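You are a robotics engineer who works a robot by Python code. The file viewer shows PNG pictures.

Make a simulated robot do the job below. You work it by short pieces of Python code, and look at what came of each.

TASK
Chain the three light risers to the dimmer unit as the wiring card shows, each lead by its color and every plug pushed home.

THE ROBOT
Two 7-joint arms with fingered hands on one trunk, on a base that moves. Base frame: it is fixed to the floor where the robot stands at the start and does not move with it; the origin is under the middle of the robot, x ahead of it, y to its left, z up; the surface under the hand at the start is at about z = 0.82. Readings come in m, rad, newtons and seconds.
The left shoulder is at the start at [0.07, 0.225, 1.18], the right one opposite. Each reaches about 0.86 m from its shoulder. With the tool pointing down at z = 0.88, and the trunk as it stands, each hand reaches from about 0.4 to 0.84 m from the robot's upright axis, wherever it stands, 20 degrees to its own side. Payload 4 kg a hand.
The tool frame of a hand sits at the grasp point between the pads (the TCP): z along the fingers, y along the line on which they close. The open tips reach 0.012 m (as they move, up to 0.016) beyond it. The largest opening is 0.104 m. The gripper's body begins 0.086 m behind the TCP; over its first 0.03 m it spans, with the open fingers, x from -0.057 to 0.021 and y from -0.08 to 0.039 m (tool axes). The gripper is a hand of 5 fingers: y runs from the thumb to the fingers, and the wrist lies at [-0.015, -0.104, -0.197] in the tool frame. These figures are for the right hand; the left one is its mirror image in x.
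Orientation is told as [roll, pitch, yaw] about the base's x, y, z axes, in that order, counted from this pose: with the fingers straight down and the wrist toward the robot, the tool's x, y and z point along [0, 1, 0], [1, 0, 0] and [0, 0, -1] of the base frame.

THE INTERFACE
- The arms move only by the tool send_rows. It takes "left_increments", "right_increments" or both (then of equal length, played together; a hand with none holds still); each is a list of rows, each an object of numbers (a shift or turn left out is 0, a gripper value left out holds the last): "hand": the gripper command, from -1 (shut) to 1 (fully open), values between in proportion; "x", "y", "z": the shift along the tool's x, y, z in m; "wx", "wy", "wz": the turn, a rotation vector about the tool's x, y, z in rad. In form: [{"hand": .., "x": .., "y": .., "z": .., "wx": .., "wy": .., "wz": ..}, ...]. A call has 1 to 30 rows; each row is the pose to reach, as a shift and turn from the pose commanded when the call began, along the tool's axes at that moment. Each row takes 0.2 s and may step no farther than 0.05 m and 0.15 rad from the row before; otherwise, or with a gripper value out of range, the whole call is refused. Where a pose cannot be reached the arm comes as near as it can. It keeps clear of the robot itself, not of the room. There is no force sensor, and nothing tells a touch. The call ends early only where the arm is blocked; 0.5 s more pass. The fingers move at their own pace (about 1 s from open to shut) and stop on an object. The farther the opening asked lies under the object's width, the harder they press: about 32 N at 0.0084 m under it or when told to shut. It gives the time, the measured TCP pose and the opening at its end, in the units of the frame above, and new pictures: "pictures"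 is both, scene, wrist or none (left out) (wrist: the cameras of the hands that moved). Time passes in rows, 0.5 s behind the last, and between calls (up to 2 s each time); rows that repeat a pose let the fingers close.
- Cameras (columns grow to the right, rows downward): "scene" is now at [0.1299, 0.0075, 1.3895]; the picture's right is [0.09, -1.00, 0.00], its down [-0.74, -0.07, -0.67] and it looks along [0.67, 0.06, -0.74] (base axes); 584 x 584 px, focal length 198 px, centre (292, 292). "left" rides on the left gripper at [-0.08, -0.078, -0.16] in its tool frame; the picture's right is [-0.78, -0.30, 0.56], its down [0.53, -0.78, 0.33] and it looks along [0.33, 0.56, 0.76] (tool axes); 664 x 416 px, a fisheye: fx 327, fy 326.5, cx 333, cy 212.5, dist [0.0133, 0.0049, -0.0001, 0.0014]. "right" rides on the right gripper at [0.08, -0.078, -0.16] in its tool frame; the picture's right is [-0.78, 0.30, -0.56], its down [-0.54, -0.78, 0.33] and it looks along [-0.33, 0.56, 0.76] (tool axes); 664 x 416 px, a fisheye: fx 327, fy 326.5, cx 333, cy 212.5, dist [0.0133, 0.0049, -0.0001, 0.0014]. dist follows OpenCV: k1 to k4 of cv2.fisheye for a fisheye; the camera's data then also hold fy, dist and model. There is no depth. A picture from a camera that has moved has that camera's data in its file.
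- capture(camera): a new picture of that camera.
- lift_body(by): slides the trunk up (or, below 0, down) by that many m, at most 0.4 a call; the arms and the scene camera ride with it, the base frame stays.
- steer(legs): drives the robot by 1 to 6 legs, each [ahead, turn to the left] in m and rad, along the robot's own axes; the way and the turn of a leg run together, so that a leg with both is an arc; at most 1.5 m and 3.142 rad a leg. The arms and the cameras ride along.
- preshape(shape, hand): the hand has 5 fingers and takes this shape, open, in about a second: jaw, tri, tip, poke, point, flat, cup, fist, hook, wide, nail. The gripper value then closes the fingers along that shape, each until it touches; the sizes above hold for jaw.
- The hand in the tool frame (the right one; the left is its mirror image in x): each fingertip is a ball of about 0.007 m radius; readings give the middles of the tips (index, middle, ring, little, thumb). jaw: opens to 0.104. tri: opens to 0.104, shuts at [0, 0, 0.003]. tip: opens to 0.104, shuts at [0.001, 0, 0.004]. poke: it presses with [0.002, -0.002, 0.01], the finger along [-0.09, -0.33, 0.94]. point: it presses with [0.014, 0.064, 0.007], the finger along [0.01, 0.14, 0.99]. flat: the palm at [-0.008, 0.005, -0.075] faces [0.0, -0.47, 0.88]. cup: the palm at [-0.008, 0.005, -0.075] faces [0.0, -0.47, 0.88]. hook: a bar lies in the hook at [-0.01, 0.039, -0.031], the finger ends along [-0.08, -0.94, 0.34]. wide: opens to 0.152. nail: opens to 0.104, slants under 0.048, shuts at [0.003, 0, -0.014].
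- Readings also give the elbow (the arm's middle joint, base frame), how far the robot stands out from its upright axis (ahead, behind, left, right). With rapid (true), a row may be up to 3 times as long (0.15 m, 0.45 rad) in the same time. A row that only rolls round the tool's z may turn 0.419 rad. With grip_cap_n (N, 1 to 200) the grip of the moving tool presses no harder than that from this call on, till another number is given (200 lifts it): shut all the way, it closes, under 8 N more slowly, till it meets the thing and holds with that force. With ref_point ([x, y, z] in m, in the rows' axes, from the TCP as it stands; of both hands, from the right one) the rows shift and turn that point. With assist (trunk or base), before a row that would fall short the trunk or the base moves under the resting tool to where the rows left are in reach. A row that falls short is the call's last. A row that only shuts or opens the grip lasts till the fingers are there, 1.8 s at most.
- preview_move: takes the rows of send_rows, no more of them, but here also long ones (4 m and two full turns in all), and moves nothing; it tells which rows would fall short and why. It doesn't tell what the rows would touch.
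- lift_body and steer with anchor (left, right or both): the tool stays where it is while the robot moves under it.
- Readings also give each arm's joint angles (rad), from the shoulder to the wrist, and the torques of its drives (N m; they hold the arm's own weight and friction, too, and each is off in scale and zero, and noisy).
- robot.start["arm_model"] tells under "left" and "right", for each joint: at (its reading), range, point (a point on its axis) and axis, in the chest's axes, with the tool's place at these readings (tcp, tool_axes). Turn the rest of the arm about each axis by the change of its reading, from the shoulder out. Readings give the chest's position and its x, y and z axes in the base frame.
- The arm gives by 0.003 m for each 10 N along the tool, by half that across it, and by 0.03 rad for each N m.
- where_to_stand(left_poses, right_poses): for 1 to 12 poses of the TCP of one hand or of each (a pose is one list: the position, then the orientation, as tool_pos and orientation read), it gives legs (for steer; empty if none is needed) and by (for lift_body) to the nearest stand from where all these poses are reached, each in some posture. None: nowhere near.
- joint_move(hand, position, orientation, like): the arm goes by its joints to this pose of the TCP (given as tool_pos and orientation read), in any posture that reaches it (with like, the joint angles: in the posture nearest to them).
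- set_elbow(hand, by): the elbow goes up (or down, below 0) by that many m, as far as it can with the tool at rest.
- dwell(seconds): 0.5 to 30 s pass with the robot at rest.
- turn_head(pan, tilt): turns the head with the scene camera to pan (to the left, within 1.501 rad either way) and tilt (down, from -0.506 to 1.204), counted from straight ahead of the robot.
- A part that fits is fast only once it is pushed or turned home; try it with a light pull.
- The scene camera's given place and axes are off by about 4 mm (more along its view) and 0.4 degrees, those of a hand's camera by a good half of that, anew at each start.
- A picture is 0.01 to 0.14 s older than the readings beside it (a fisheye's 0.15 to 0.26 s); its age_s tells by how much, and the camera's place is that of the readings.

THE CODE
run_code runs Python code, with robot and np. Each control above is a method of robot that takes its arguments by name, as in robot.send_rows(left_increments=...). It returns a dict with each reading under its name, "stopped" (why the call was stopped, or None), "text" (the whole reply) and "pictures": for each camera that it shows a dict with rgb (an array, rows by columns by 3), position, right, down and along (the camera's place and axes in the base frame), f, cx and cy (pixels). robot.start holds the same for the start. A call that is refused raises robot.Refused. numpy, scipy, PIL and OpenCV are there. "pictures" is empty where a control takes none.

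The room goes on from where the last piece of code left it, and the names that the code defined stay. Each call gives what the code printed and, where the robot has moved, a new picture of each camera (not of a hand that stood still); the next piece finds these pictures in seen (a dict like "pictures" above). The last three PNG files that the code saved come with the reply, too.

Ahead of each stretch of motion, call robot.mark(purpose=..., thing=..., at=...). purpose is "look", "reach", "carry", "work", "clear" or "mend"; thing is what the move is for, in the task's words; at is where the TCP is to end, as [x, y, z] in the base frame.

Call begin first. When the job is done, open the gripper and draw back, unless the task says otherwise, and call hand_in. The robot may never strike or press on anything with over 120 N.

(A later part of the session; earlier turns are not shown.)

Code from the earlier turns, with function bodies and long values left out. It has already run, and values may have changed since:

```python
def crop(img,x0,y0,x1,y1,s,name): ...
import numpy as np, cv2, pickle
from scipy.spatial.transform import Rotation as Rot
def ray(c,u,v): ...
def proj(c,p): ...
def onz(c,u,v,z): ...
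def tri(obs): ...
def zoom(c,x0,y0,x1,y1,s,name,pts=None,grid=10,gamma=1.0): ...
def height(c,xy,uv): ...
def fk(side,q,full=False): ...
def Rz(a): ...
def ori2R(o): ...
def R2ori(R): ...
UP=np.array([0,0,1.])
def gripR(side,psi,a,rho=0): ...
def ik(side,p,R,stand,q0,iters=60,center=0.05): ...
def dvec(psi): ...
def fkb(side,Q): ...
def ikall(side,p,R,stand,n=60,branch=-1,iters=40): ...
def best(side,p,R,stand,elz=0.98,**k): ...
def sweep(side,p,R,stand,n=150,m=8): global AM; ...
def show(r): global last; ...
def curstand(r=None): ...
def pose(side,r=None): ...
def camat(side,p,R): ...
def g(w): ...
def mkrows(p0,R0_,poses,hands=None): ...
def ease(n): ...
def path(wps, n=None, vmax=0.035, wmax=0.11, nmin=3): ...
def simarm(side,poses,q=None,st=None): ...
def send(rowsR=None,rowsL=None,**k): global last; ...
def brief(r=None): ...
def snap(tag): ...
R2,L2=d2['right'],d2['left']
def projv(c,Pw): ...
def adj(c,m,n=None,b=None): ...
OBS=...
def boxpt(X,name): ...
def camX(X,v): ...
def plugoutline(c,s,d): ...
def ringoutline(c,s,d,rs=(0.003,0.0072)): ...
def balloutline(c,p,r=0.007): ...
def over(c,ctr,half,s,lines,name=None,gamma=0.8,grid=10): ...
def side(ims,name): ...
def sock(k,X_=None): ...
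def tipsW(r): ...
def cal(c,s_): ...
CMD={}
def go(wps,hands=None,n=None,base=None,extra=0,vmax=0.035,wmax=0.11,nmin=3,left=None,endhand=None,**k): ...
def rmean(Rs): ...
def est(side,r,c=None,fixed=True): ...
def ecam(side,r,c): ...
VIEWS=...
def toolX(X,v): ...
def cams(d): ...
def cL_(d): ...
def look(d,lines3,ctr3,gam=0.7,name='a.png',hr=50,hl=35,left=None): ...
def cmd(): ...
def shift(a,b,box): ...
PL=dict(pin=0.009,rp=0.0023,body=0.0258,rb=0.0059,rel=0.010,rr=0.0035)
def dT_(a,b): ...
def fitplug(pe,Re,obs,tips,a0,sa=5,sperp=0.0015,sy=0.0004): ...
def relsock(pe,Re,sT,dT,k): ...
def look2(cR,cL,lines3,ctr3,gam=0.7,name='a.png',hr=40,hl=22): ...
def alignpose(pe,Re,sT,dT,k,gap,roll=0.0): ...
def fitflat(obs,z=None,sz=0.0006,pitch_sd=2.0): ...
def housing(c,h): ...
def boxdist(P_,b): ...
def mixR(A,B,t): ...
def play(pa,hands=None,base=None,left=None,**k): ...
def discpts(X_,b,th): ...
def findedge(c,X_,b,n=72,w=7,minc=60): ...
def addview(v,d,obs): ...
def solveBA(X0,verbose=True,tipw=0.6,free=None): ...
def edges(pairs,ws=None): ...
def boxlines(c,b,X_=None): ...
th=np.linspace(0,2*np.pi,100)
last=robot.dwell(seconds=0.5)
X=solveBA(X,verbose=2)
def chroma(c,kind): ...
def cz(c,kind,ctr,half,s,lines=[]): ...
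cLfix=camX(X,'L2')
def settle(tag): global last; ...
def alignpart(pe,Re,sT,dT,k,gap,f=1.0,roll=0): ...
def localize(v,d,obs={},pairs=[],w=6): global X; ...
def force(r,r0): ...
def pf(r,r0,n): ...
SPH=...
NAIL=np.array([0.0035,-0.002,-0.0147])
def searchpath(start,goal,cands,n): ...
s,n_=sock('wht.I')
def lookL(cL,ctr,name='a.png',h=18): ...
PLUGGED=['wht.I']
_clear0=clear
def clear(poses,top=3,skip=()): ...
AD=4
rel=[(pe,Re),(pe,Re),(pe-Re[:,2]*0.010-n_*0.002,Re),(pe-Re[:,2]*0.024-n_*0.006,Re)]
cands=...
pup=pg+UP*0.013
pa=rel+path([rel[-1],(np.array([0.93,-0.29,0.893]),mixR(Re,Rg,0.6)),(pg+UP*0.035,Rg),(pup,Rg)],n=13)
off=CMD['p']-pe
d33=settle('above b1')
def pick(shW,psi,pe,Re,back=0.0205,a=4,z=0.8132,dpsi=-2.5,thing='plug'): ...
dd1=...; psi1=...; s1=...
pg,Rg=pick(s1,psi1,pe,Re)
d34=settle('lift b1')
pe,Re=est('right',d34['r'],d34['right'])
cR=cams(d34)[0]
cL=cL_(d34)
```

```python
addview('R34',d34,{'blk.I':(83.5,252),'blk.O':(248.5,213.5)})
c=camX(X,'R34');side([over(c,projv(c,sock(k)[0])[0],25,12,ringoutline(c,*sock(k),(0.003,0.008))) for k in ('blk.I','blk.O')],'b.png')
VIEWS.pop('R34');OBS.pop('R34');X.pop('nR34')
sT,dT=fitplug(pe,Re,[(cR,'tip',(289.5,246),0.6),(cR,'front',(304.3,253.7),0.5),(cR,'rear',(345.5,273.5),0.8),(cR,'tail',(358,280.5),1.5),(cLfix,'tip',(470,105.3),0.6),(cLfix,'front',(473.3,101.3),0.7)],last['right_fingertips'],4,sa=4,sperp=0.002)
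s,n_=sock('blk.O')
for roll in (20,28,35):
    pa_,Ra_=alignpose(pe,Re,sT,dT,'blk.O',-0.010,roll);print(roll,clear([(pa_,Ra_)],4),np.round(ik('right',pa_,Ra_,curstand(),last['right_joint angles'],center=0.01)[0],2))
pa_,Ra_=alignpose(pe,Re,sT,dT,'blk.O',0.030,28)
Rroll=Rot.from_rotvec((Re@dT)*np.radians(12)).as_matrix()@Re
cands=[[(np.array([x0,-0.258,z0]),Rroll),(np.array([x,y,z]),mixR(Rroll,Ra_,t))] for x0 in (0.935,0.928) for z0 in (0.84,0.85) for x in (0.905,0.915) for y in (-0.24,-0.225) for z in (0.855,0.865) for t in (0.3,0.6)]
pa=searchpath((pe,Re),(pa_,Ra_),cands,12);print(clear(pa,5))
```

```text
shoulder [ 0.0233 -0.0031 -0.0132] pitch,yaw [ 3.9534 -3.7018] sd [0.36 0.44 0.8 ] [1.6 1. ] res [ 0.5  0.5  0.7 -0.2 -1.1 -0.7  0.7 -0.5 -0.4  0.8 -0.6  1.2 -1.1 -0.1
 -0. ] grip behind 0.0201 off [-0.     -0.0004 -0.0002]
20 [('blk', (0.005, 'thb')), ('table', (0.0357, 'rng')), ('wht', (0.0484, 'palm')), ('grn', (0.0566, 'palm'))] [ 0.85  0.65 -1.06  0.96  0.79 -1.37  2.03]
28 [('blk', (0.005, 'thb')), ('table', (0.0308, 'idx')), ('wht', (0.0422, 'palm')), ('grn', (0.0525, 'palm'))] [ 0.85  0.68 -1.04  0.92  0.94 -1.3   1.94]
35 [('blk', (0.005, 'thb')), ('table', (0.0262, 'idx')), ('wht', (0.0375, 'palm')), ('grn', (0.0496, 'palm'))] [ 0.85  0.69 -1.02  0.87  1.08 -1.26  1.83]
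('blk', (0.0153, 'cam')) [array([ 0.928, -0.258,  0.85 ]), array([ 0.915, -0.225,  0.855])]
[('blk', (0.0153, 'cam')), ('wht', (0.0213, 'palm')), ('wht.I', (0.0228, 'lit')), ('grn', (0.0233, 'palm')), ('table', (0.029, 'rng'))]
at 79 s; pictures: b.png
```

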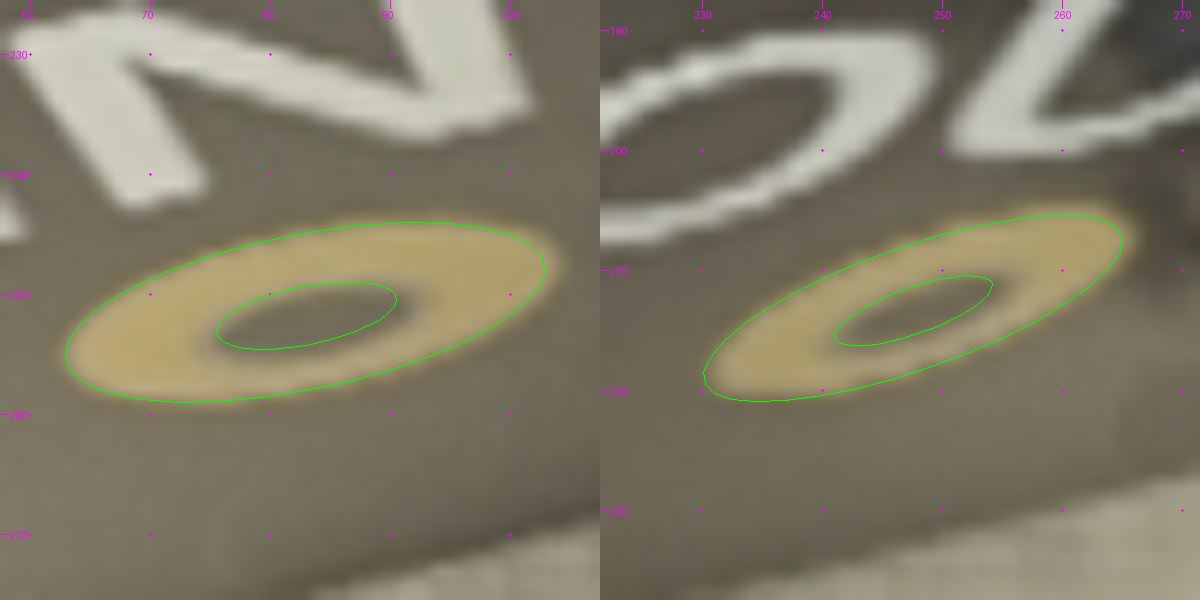

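```python
pa_,Ra_=alignpose(pe,Re,sT,dT,'blk.O',0.030,24)
pa=path([(pe,Re),(np.array([0.928,-0.258,0.85]),Rroll),(np.array([0.910,-0.228,0.857]),mixR(Rroll,Ra_,0.45)),(pa_,Ra_)],n=12);print(clear(pa,4))
assert clear(pa)[0][1][0]>0.012
robot.mark(purpose='carry',thing='blue plug to black OUT',at=[float(x) for x in pa_])
r=play(pa,base=(pe,Re))
d35=settle('pre bO');brief()
pe,Re=localize('R35',d35,pairs=['blk'],w=14);cR=camX(X,'R35');cL=cL_(d35);relsock(pe,Re,sT,dT,'blk.O')
look2(cR,cL,lambda c:plugoutline(c,pe+Re@sT,Re@dT)+ringoutline(c,s,n_,(0.003,0.008)),s-0.04*n_,hr=50,hl=30,gam=0.6)
side([over(cL,projv(cL,pe+Re@sT)[0],14,24,[],gamma=0.6,grid=5),over(cR,(322,260),44,8,[],gamma=0.5,grid=5)],'b.png')
side([cz(cL,'gold',(456,120),22,16,ringoutline(cL,s,n_,(0.008,))+ringoutline(cL,*sock('blk.I'),(0.008,)))],'c.png')
```

```text
[('blk', (0.0152, 'cam')), ('wht', (0.0213, 'palm')), ('wht.I', (0.0227, 'lit')), ('grn', (0.0231, 'palm'))]
rows 12 err mm [-1.   0.4  0.1] mrad [ 8.  -1.3  1.3]
t 81.4 stop None p [0.9033, -0.2107, 0.8471] o [0.043, 0.421, -1.456] w 0.0058
  q [0.773, 0.796, -1.073, 1.182, 0.892, -1.342, 2.101] tau [14.14, 8.2, 5.05, 2.56, -0.26, -0.28, 0.0] el [0.6216, -0.34, 1.168] chest [0.2708, 0.0328, 1.3369]
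  tips [0.0038, 0.0092, -0.0137] [0.0022, -0.0119, -0.0149]
t 81.9 stop None p [0.9032, -0.211, 0.8471] o [0.043, 0.421, -1.456] w 0.0058
  q [0.773, 0.796, -1.073, 1.182, 0.892, -1.342, 2.101] tau [14.43, 8.15, 4.82, 2.35, -0.16, -0.18, -0.03] el [0.6173, -0.3415, 1.1679] chest [0.2708, 0.0329, 1.3369]
  tips [0.0038, 0.0092, -0.0137] [0.0022, -0.0119, -0.0149]
nR35 [0. 0. 0. 0. 0. 0.] +- [0.6 0.6 0.6 0.9 0.9 0.9]
cost 0.0 6
tip rel socket: along -31.1 left 0.3 up 0.2 mm; yaw 0.1 pitch 0.2 deg
at 82 s; pictures: scene, right, a.png, b.png, c.png
```

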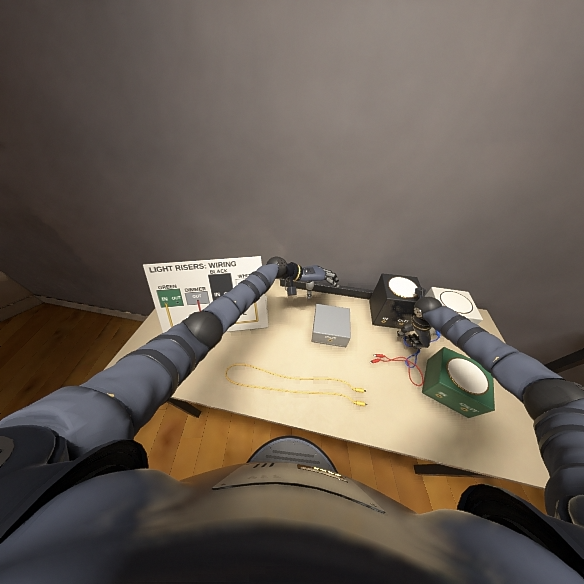

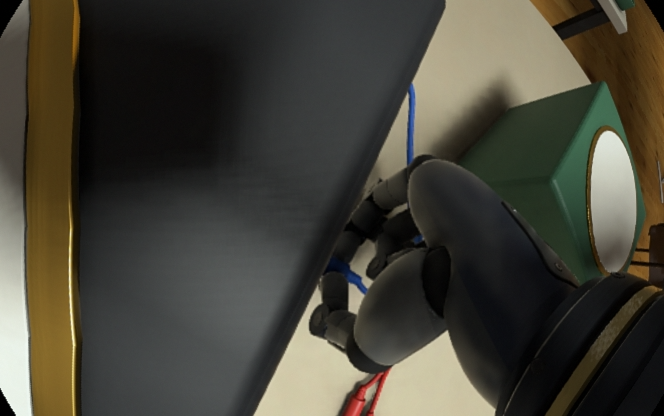

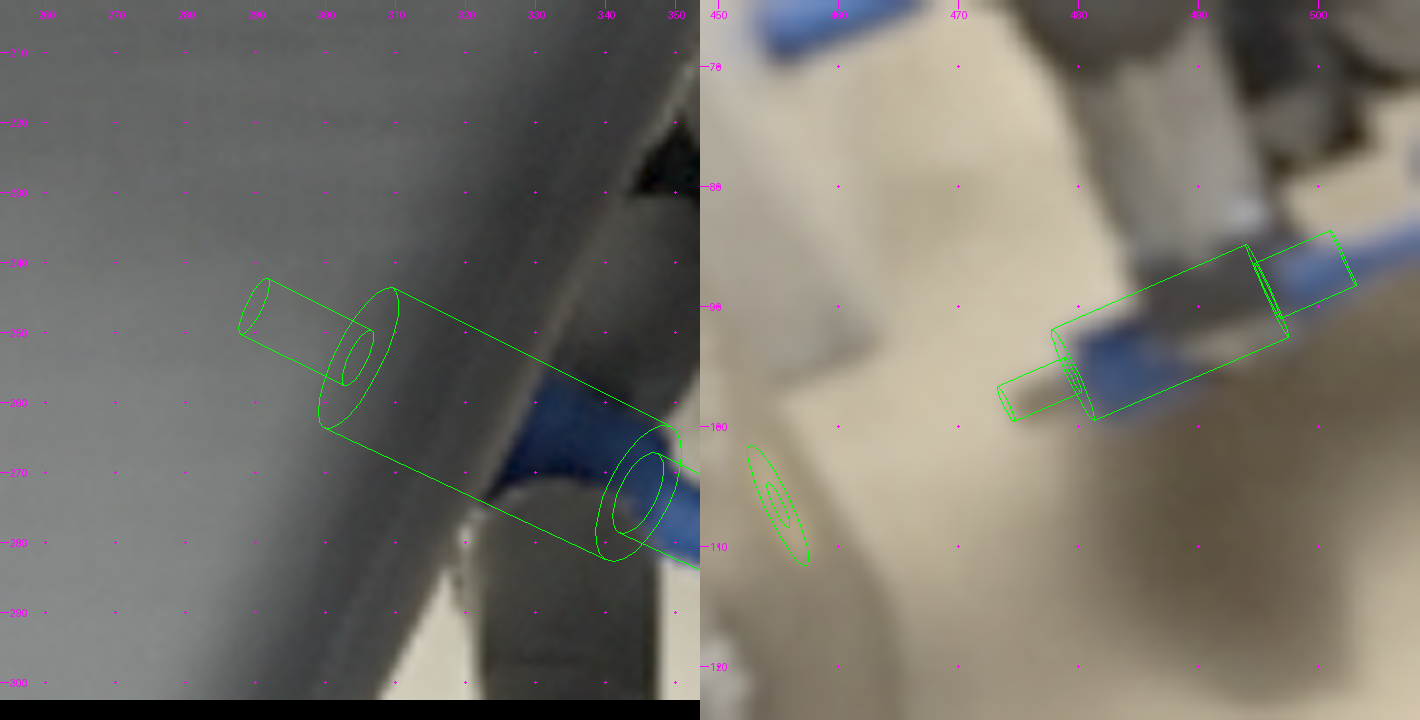

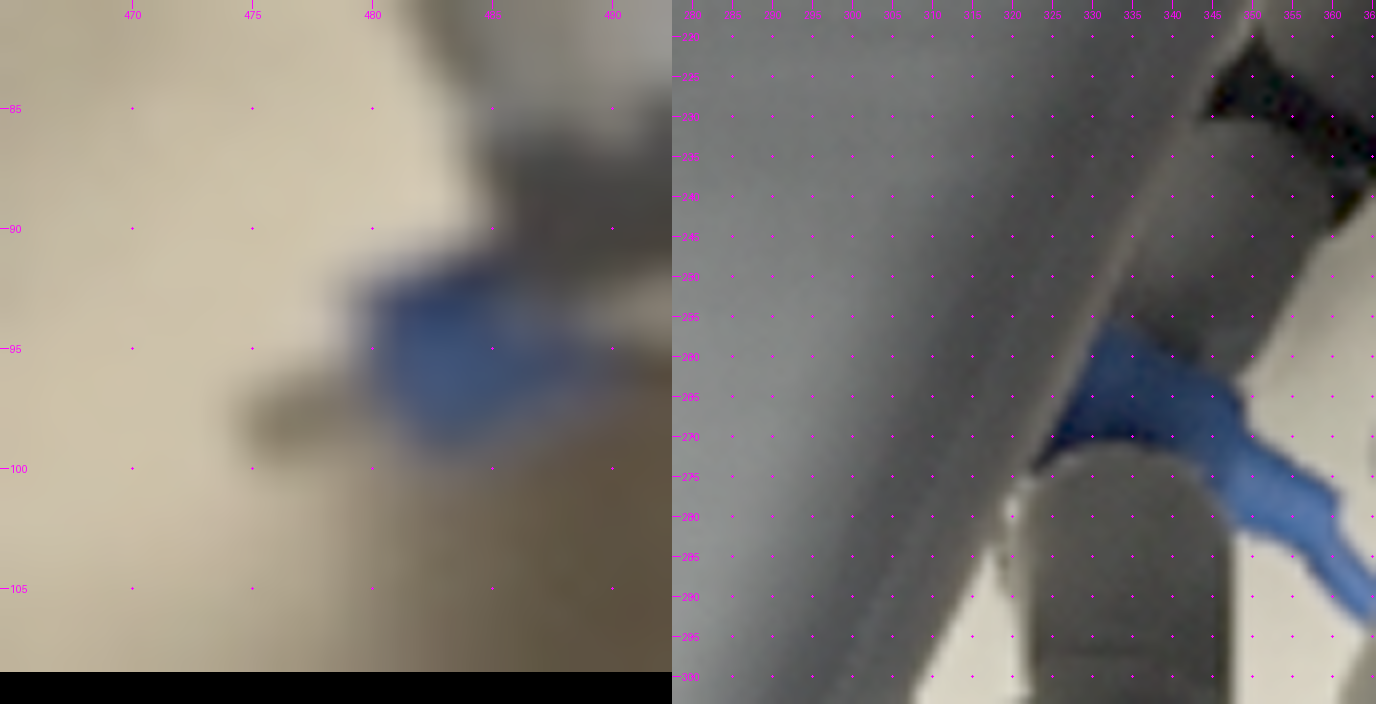

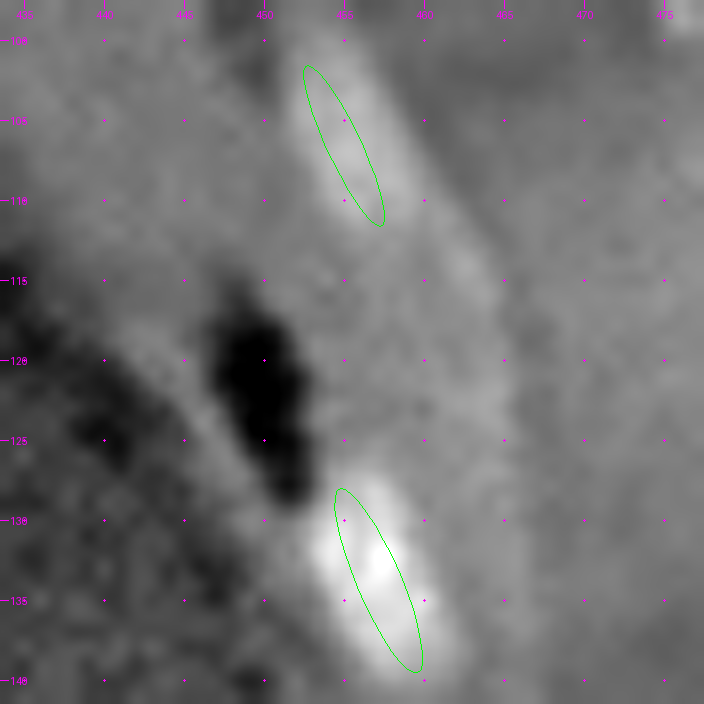

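```python
pe,Re=localize('R35',d35,pairs=['grn'],w=5);cR=camX(X,'R35');relsock(pe,Re,sT,dT,'blk.O')
over(cR,(332,208),(332,208),2,boxlines(cR,'blk')+boxlines(cR,'grn')+[projv(cR,discpts(X,'blk',th)),projv(cR,discpts(X,'grn',th))],'a.png',grid=20,gamma=0.6)
for box in [(295,60,380,140),(400,320,480,385),(375,170,440,215),(440,115,470,175)]: print(shift(L2['rgb'],d35['left']['rgb'],box))
print(projv(cLfix,np.array([pe+Re@(sT+PL['pin']*dT),pe+Re@sT,s])))
```

```text
nR35 [-0.0003  0.0003 -0.0001  0.      0.0001 -0.0002] +- [0.5 0.6 0.3 0.9 0.9 0.9]
R35grn {'rms': (0.18, 44.0)}
cost 0.7128871391406493 50
tip rel socket: along -31.4 left 0.6 up 0.1 mm; yaw 0.1 pitch 0.2 deg
[ 0.3196 -0.1317]
[-0.0025 -0.2337]
[ 0.0902 -0.2336]
[-0.4274 -0.7279]
[[474.1648  98.2817]
 [479.7592  95.8378]
 [455.0295 106.6044]]
at 82 s; pictures: a.png
```

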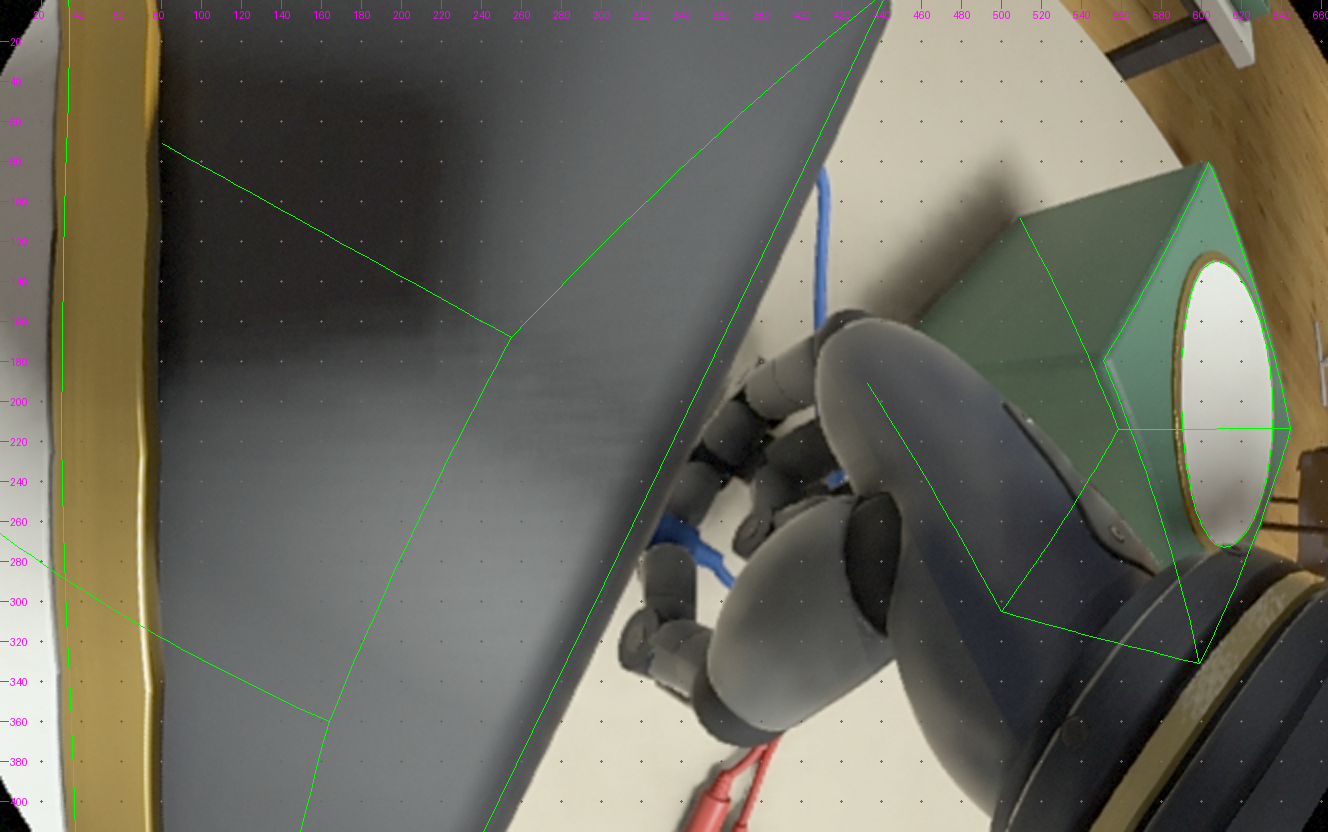

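```python
dl=np.array([-0.1,0.25])
sT,dT=fitplug(pe,Re,[(cR,'tip',(289.5,246),1.0),(cR,'front',(304.3,253.7),0.8),(cR,'rear',(345.5,273.3),0.6),(cR,'tail',(358,280),1.2),(cLfix,'tip',dl+(474.4,98.8),0.4),(cLfix,'front',dl+(479.7,96.2),0.5),(cLfix,'tail',dl+(502,86.5),0.8)],last['right_fingertips'],4,sa=4,sperp=0.002)
relsock(pe,Re,sT,dT,'blk.O')
pa_,Ra_=alignpose(pe,Re,sT,dT,'blk.O',0.002);print(clear([(pa_+0.012*n_,Ra_)],4))
r=go([(pa_,Ra_)],base=(pe,Re),n=5)
d36=settle('mouth bO');brief()
pe,Re=localize('R36',d36,pairs=['grn'],w=5);cR=camX(X,'R36');cL=cL_(d36);relsock(pe,Re,sT,dT,'blk.O')
lookL(cL,(464,101))
```

```text
shoulder [ 0.0232 -0.0027 -0.0124] pitch,yaw [ 5.2047 -3.1275] sd [0.25 0.35 0.37] [1.1 0.9] res [-0.   0.2  0.  -0.2 -1.5 -0.6  1.  -0.2  0.5 -0.6  0.9 -0.4  0.6 -0.9
 -0.7  0.   0.3] grip behind 0.0203 off [-0.     -0.0003  0.    ]
tip rel socket: along -31.4 left 0.6 up -0.9 mm; yaw 0.1 pitch -1.2 deg
[('blk', (0.0067, 'thb')), ('table', (0.033, 'rng')), ('wht', (0.0452, 'palm')), ('grn', (0.0535, 'palm'))]
rows 5 err mm [0.8 0.2 0.8] mrad [-2.2  3.7 -1.7]
t 83.1 stop None p [0.933, -0.2056, 0.8481] o [0.062, 0.42, -1.451] w 0.0058
  q [0.826, 0.717, -1.065, 1.033, 0.878, -1.316, 2.039] tau [15.45, 6.92, 4.56, 2.73, -0.3, -0.12, 0.05] el [0.6365, -0.3153, 1.1698] chest [0.2708, 0.033, 1.3369]
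  tips [0.0038, 0.0092, -0.0137] [0.0022, -0.0119, -0.0149]
t 83.6 stop None p [0.9328, -0.2057, 0.8481] o [0.065, 0.418, -1.453] w 0.0058
  q [0.824, 0.719, -1.065, 1.035, 0.876, -1.316, 2.04] tau [14.89, 7.6, 4.57, 2.79, -0.17, -0.15, 0.0] el [0.6358, -0.316, 1.1708] chest [0.2708, 0.0329, 1.3369]
  tips [0.0038, 0.0092, -0.0137] [0.0022, -0.0119, -0.0149]
nR36 [-0.0002  0.0002 -0.0001  0.0001 -0.     -0.0002] +- [0.5 0.5 0.3 0.9 0.8 0.9]
R36grn {'rms': (0.15, 47.0)}
cost 0.51243879098483 53
tip rel socket: along -1.2 left 0.1 up 0.3 mm; yaw -0.2 pitch -0.1 deg
at 84 s; pictures: scene, right, a.png
```

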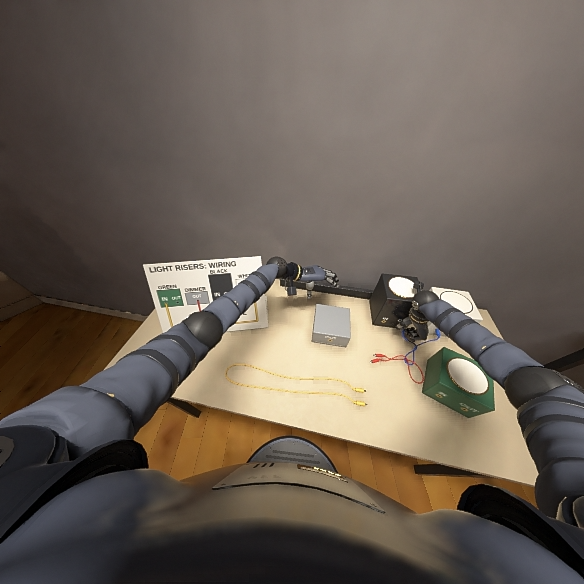

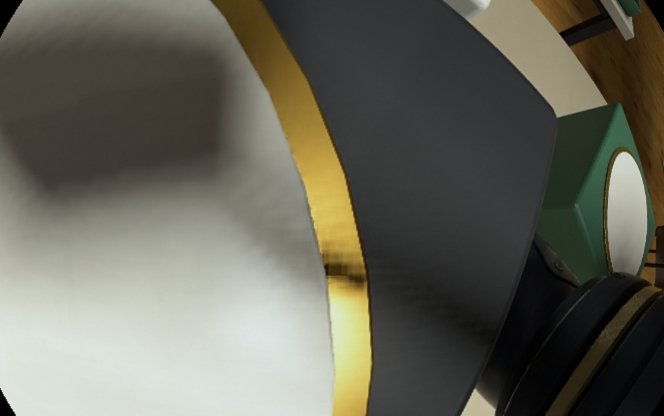

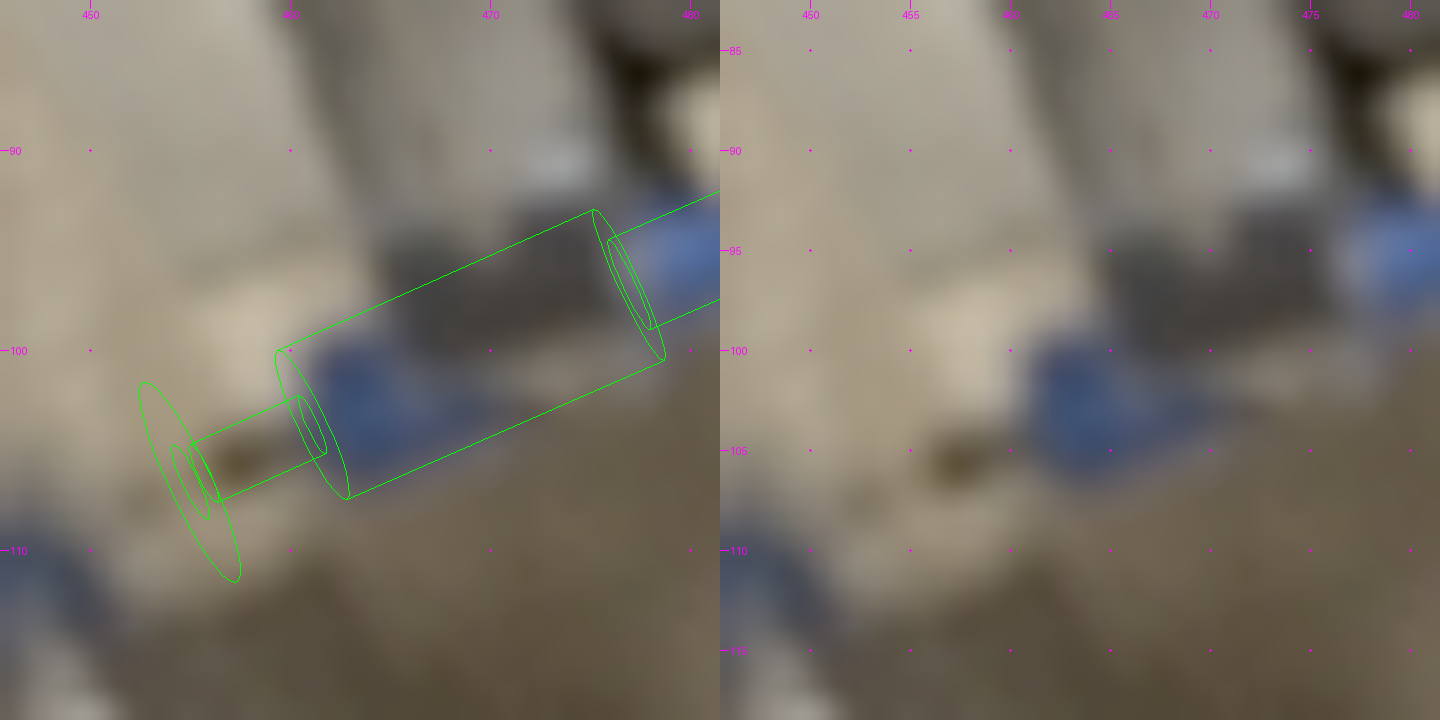

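```python
def pushhome(k,d0,gap,lat=0.0015,up0=0.0,lat0=0.0,depth=0.0145):
    s,n=sock(k);l=np.cross(UP,n);p0,R=cmd();e0=est('right',d0['r'])[0]
    def st():
        F,_=force(last,d0['r']);tr=(est('right',last)[0]-e0)
        print('   >> force %.1f (left %.1f up %.1f)  depth %.1f left %.1f up %.1f'%(F@n,F@l,F[2],(tr@n-gap)*1e3,tr@l*1e3,tr[2]*1e3));return F@n,tr@n-gap
    robot.mark(purpose='work',thing='push plug home in '+NAMES[k],at=[float(x) for x in p0+(gap+0.01)*n])
    p1=p0+(gap+0.007)*n+(lat0+0.35*lat)*l+up0*UP
    play([(p0+(p1-p0)*t,R) for t in (0.3,0.6,0.85,1.0)]);f,dep=st()
    if f>8 or dep<0.002: return False
    p2=p0+(gap+depth)*n+(lat0+lat)*l+(up0+0.0007)*UP
    play([(p1+(p2-p1)*t,R) for t in (0.3,0.6,0.85,1.0)]);f,dep=st()
    return True
NAMES={'blk.O':'black OUT','blk.I':'black IN','dim.S':'dimmer OUT','wht.O':'white OUT','grn.I':'green IN','wht.I':'white IN'}
print(pushhome('blk.O',d36,0.0012,up0=-0.0002))
d37=settle('home bO');pf(d37['r'],d36['r'],n_)
pe,Re=localize('R37',d37,pairs=['grn'],w=5);cR=camX(X,'R37');cL=cL_(d37);relsock(pe,Re,sT,dT,'blk.O')
lookL(cL,(464,101))
for box in [(295,60,380,140),(400,320,480,385),(375,170,440,215)]: print(shift(d36['left']['rgb'],d37['left']['rgb'],box))
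```

```text
rows 4 err mm [-2.2 -2.4  0.4] mrad [-4.1  2.6 -5.1]
t 84.6 stop None p [0.938, -0.2062, 0.8475] o [0.063, 0.418, -1.454] w 0.0057
  q [0.838, 0.698, -1.065, 0.993, 0.874, -1.314, 2.023] tau [18.29, 5.61, 5.56, 2.72, -0.46, 0.84, 0.07] el [0.6408, -0.3092, 1.1689] chest [0.2707, 0.0336, 1.3368]
  tips [0.0038, 0.0092, -0.0137] [0.0019, -0.0116, -0.016]
   >> force 5.1 (left 0.4 up 0.1)  depth 4.2 left -1.1 up -0.6
rows 4 err mm [-3.  -2.8 -0.2] mrad [-5.2  3.4 -5.7]
t 85.7 stop None p [0.9444, -0.2043, 0.8476] o [0.062, 0.417, -1.455] w 0.0056
  q [0.853, 0.672, -1.063, 0.944, 0.873, -1.307, 2.002] tau [20.02, 4.49, 5.75, 3.39, -0.48, 1.66, 0.13] el [0.6425, -0.3056, 1.17] chest [0.2704, 0.0335, 1.3368]
  tips [0.0038, 0.0092, -0.0137] [0.0026, -0.0117, -0.0156]
   >> force 8.9 (left 1.3 up -0.7)  depth 11.0 left -0.3 up -0.9
True
hand pushes: along 8.7 left 1.6 up -0.4 N [-1.3  0.9  1.3  0.6  0.2  0.1  0.4]
nR37 [-0.0003  0.0002 -0.0001  0.0001 -0.0001 -0.0002] +- [0.5 0.5 0.3 0.9 0.8 0.9]
R37grn {'rms': (0.17, 52.0)}
cost 0.719794183775877 58
tip rel socket: along 10.8 left -0.1 up -0.3 mm; yaw -0.4 pitch -0.2 deg
[-0.2772  1.0135]
[-0.3912  0.792 ]
[-0.2341  0.6897]
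at 86 s; pictures: scene, right, a.png
```

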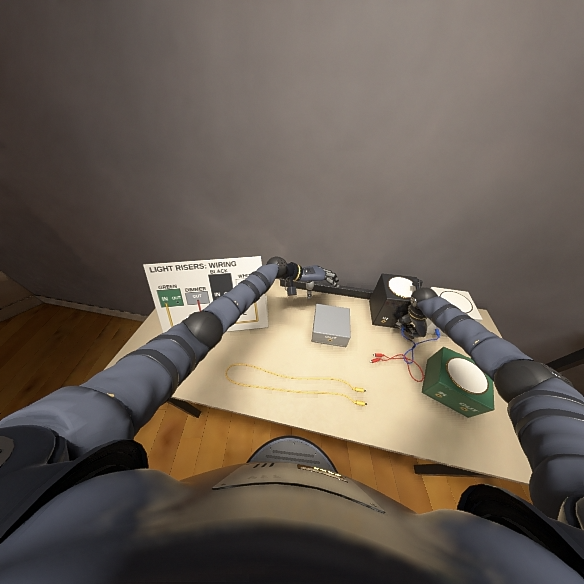

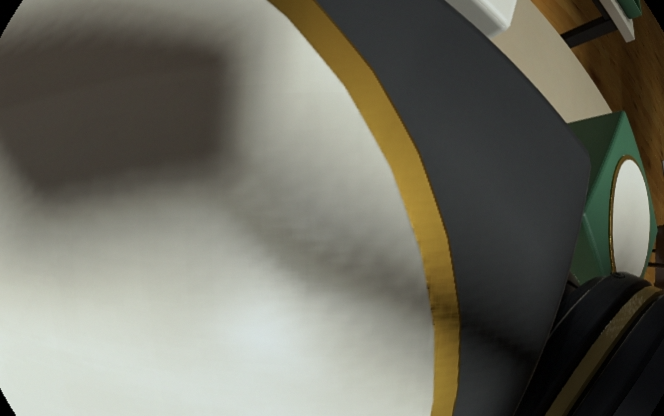

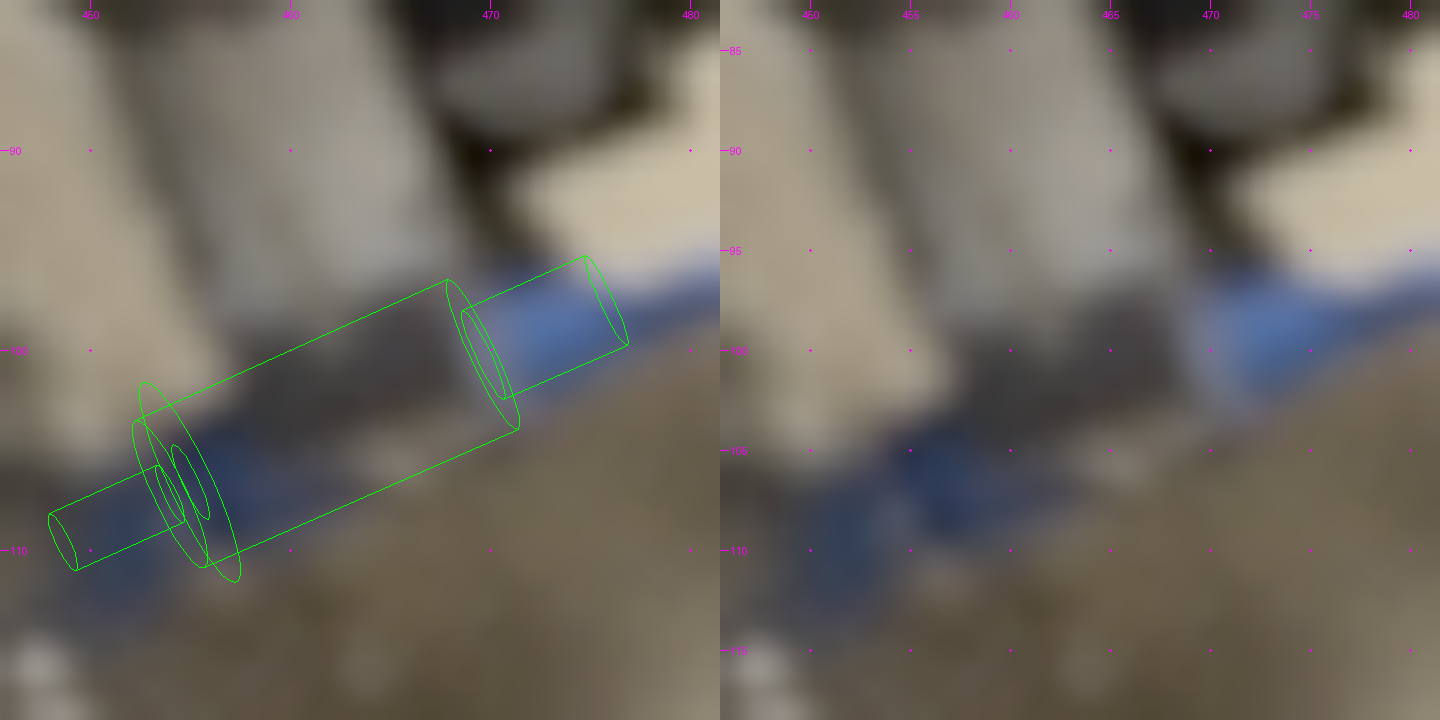

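```python
import inspect
print(cmd()[0],R2ori(cmd()[1]),pose('right')[0] if False else '')
print(sock('blk.O'),n_,s)
print(sT,dT)
brief()
```

```text
[ 0.9474 -0.2015  0.8478] [ 0.0663  0.4217 -1.4475] 
(array([ 0.9655, -0.2043,  0.8611]), array([0.9833, 0.1821, 0.    ])) [0.9833 0.1821 0.    ] [ 0.9655 -0.2043  0.8611]
[ 0.0232 -0.0027 -0.0124] [ 0.9944 -0.0546  0.0906]
t 86.3 stop None p [0.9444, -0.2042, 0.8478] o [0.062, 0.417, -1.455] w 0.0056
  q [0.853, 0.672, -1.063, 0.944, 0.873, -1.307, 2.002] tau [19.81, 5.01, 5.72, 3.79, -0.4, 1.67, 0.16] el [0.6425, -0.3056, 1.17] chest [0.2697, 0.0333, 1.3372]
  tips [0.0038, 0.0092, -0.0137] [0.0017, -0.0115, -0.0151]
at 86 s; pictures: none, as the robot has not moved
```

```python
s,n_=sock('blk.O');l_=np.cross(UP,n_)
p0,R=cmd()
p1=p0-0.006*n_-0.0016*l_-0.0004*UP
robot.mark(purpose='work',thing='light pull on blue plug in black riser OUT',at=[float(x) for x in p1])
play([(p0+(p1-p0)*t,R) for t in (0.4,0.8,1.0)])
pf(last,d36['r'],n_)
tr=est('right',last)[0]-est('right',d36['r'])[0];print('travel from mouth',tr@n_*1e3,tr@l_*1e3,tr[2]*1e3)
tr=est('right',last)[0]-est('right',d37['r'])[0];print('travel from home',tr@n_*1e3,tr@l_*1e3,tr[2]*1e3)
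d38=snap('pullblkO')
cL=cL_(d38)
side([over(cL,projv(cL,s)[0],25,14,[],gamma=0.6),over(cL_(d37),projv(cL,s)[0],25,14,[],gamma=0.6)],'a.png')
```

```text
rows 3 err mm [ 0.2 -1.5  0.1] mrad [-2.7 -0.  -2.4]
t 87.4 stop None p [0.942, -0.2057, 0.8475] o [0.066, 0.419, -1.45] w 0.0058
  q [0.845, 0.686, -1.059, 0.97, 0.873, -1.309, 2.007] tau [14.44, 7.41, 4.25, 2.48, -0.14, -0.34, -0.01] el [0.6427, -0.3065, 1.1685] chest [0.2708, 0.0339, 1.3383]
  tips [0.0038, 0.0092, -0.0137] [0.003, -0.012, -0.0151]
hand pushes: along -0.8 left -0.2 up -0.5 N [-0.3  0.5  0.1  0.3  0.   0.1 -0.2]
travel from mouth 9.686303072809828 -0.9411836344313788 -0.18610031846422181
travel from home -2.5272348192559737 -0.7239505353085326 0.6630732510496395
at 87 s; pictures: scene, a.png
```

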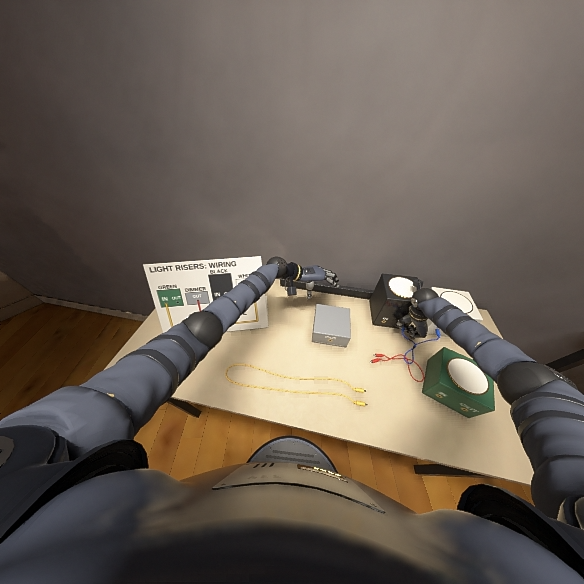

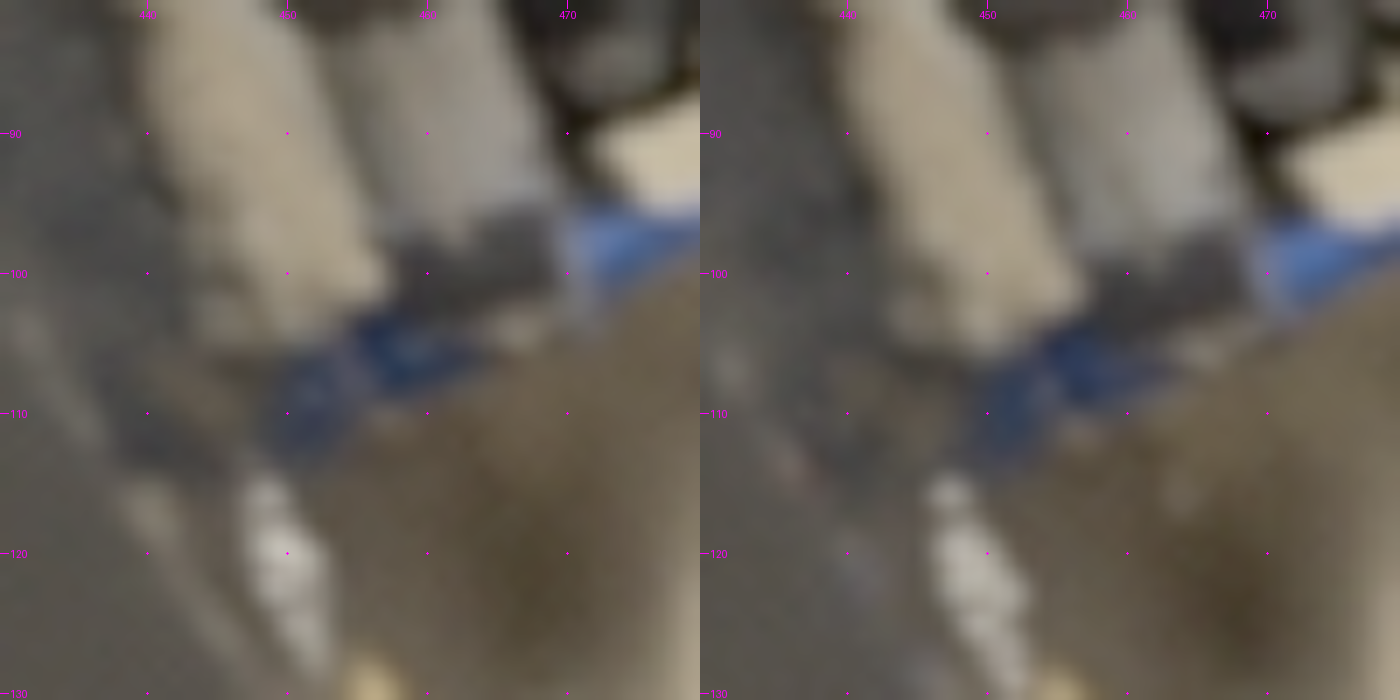

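```python
p0,R=cmd()
p1=p0-0.0013*n_
play([(p1,R)])
pf(last,d36['r'],n_)
tr=est('right',last)[0]-est('right',d37['r'])[0];print('travel from home',tr@n_*1e3,tr@l_*1e3,tr[2]*1e3)
d39=snap('pullblkO2')
cL=cL_(d39)
side([over(cL,projv(cL,s)[0],25,14,[],gamma=0.6),over(cL_(d37),projv(cL,s)[0],25,14,[],gamma=0.6)],'a.png')
from PIL import Image
Image.fromarray(d39['left']['rgb']).resize((1328,832),Image.LANCZOS).save('b.png')
Image.fromarray(d39['right']['rgb']).resize((1328,832),Image.LANCZOS).save('c.png')
```

```text
rows 1 err mm [2.5 0.2 1.6] mrad [-2.7 -0.  -2.4]
t 88.0 stop None p [0.943, -0.2042, 0.849] o [0.066, 0.419, -1.45] w 0.0057
  q [0.843, 0.689, -1.059, 0.979, 0.871, -1.311, 2.012] tau [13.16, 7.29, 3.48, 2.48, 0.13, -1.05, -0.08] el [0.6428, -0.3067, 1.1708] chest [0.2735, 0.0341, 1.338]
  tips [0.0038, 0.0092, -0.0137] [0.003, -0.012, -0.0151]
hand pushes: along -4.5 left 0.2 up 0.2 N [-0.5  0.8  0.4  0.2  0.1  0.3 -0.6]
travel from home -1.019795131264787 0.3618218663932705 1.681426225057181
at 88 s; pictures: scene, a.png, b.png, c.png
```

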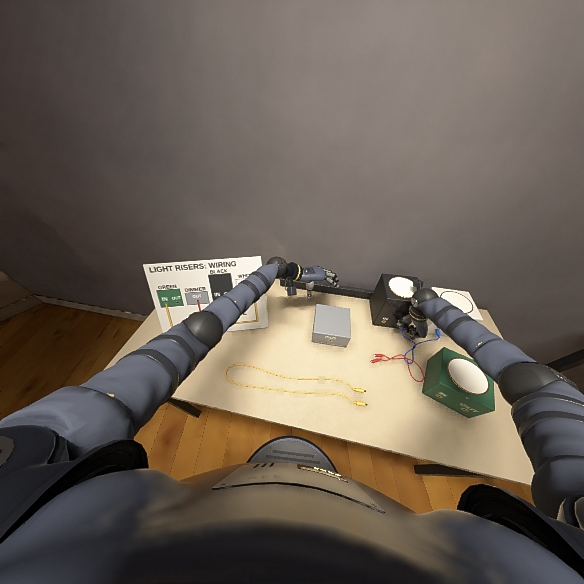

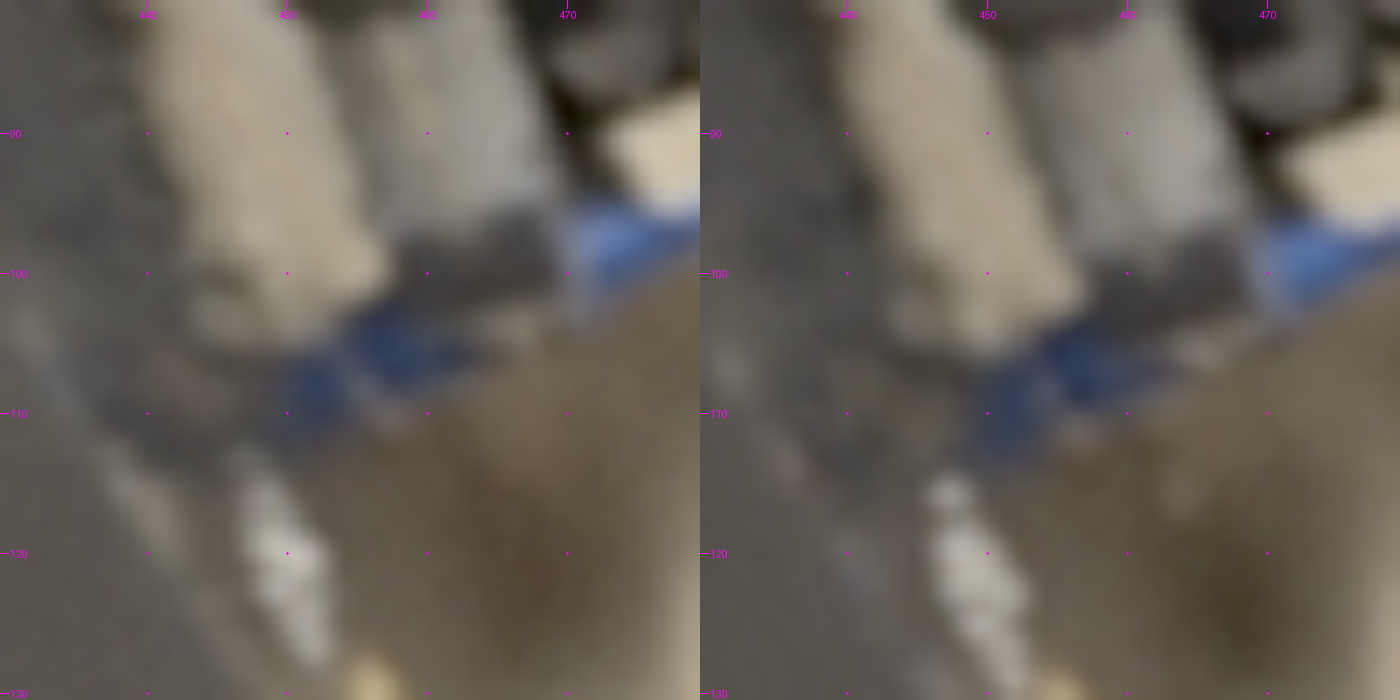

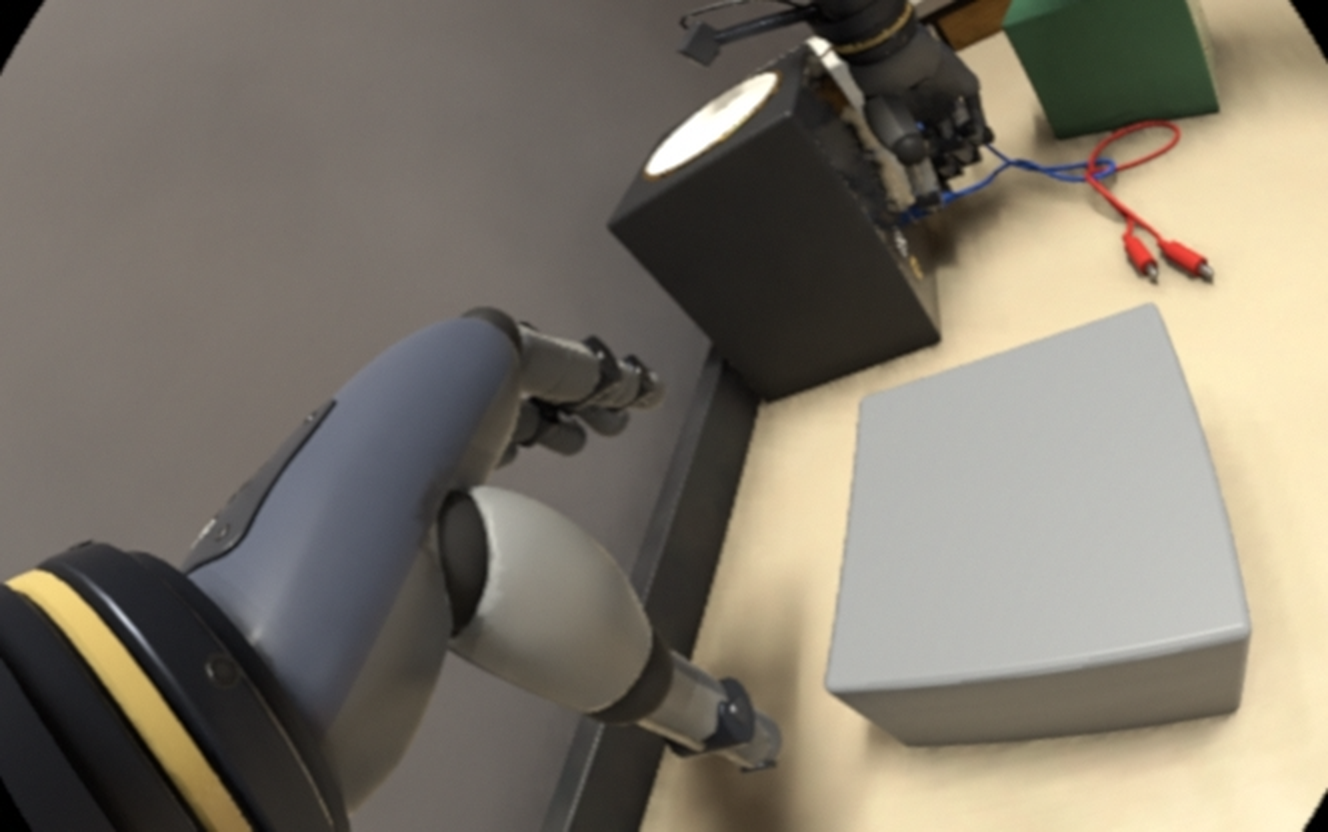

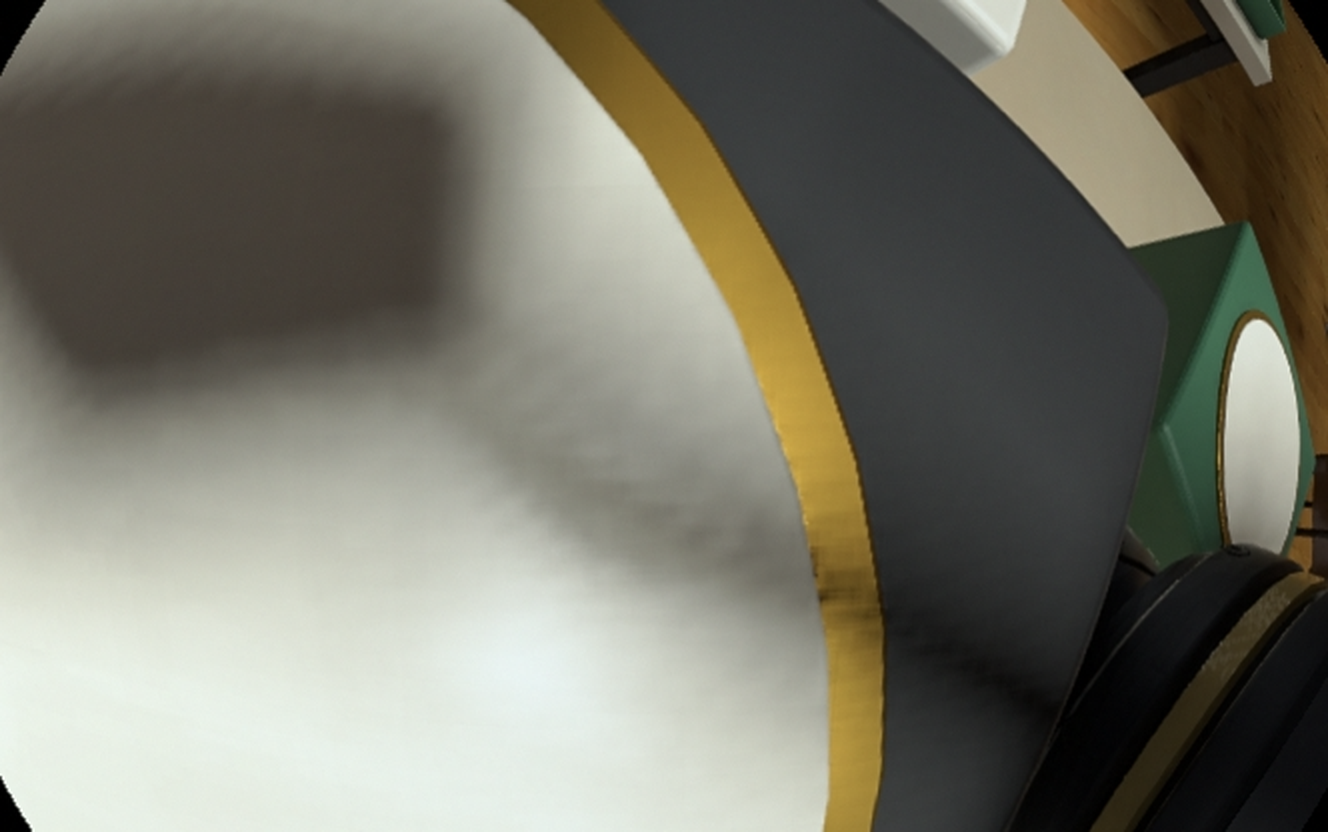

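```python
cL=cL_(d39)
a=over(cL,(582,128),32,14,[],gamma=0.9,grid=5)
b=over(cL,(550,95),60,7,[],gamma=0.9,grid=10)
side([a,b],'a.png')
cS=robot.capture(camera='scene')['pictures']['scene']
zoom(cS,360,320,450,400,12,'b.png',0.9)
```

```text
Traceback (most recent call last):
  File "code90", line 7, in <module>
    zoom(cS,360,320,450,400,12,'b.png',0.9)
    ~~~~^^^^^^^^^^^^^^^^^^^^^^^^^^^^^^^^^^^
  File "code2", line 49, in zoom
    for u,v in pts:
               ^^^
TypeError: 'float' object is not iterable
at 88 s; pictures: a.png
```

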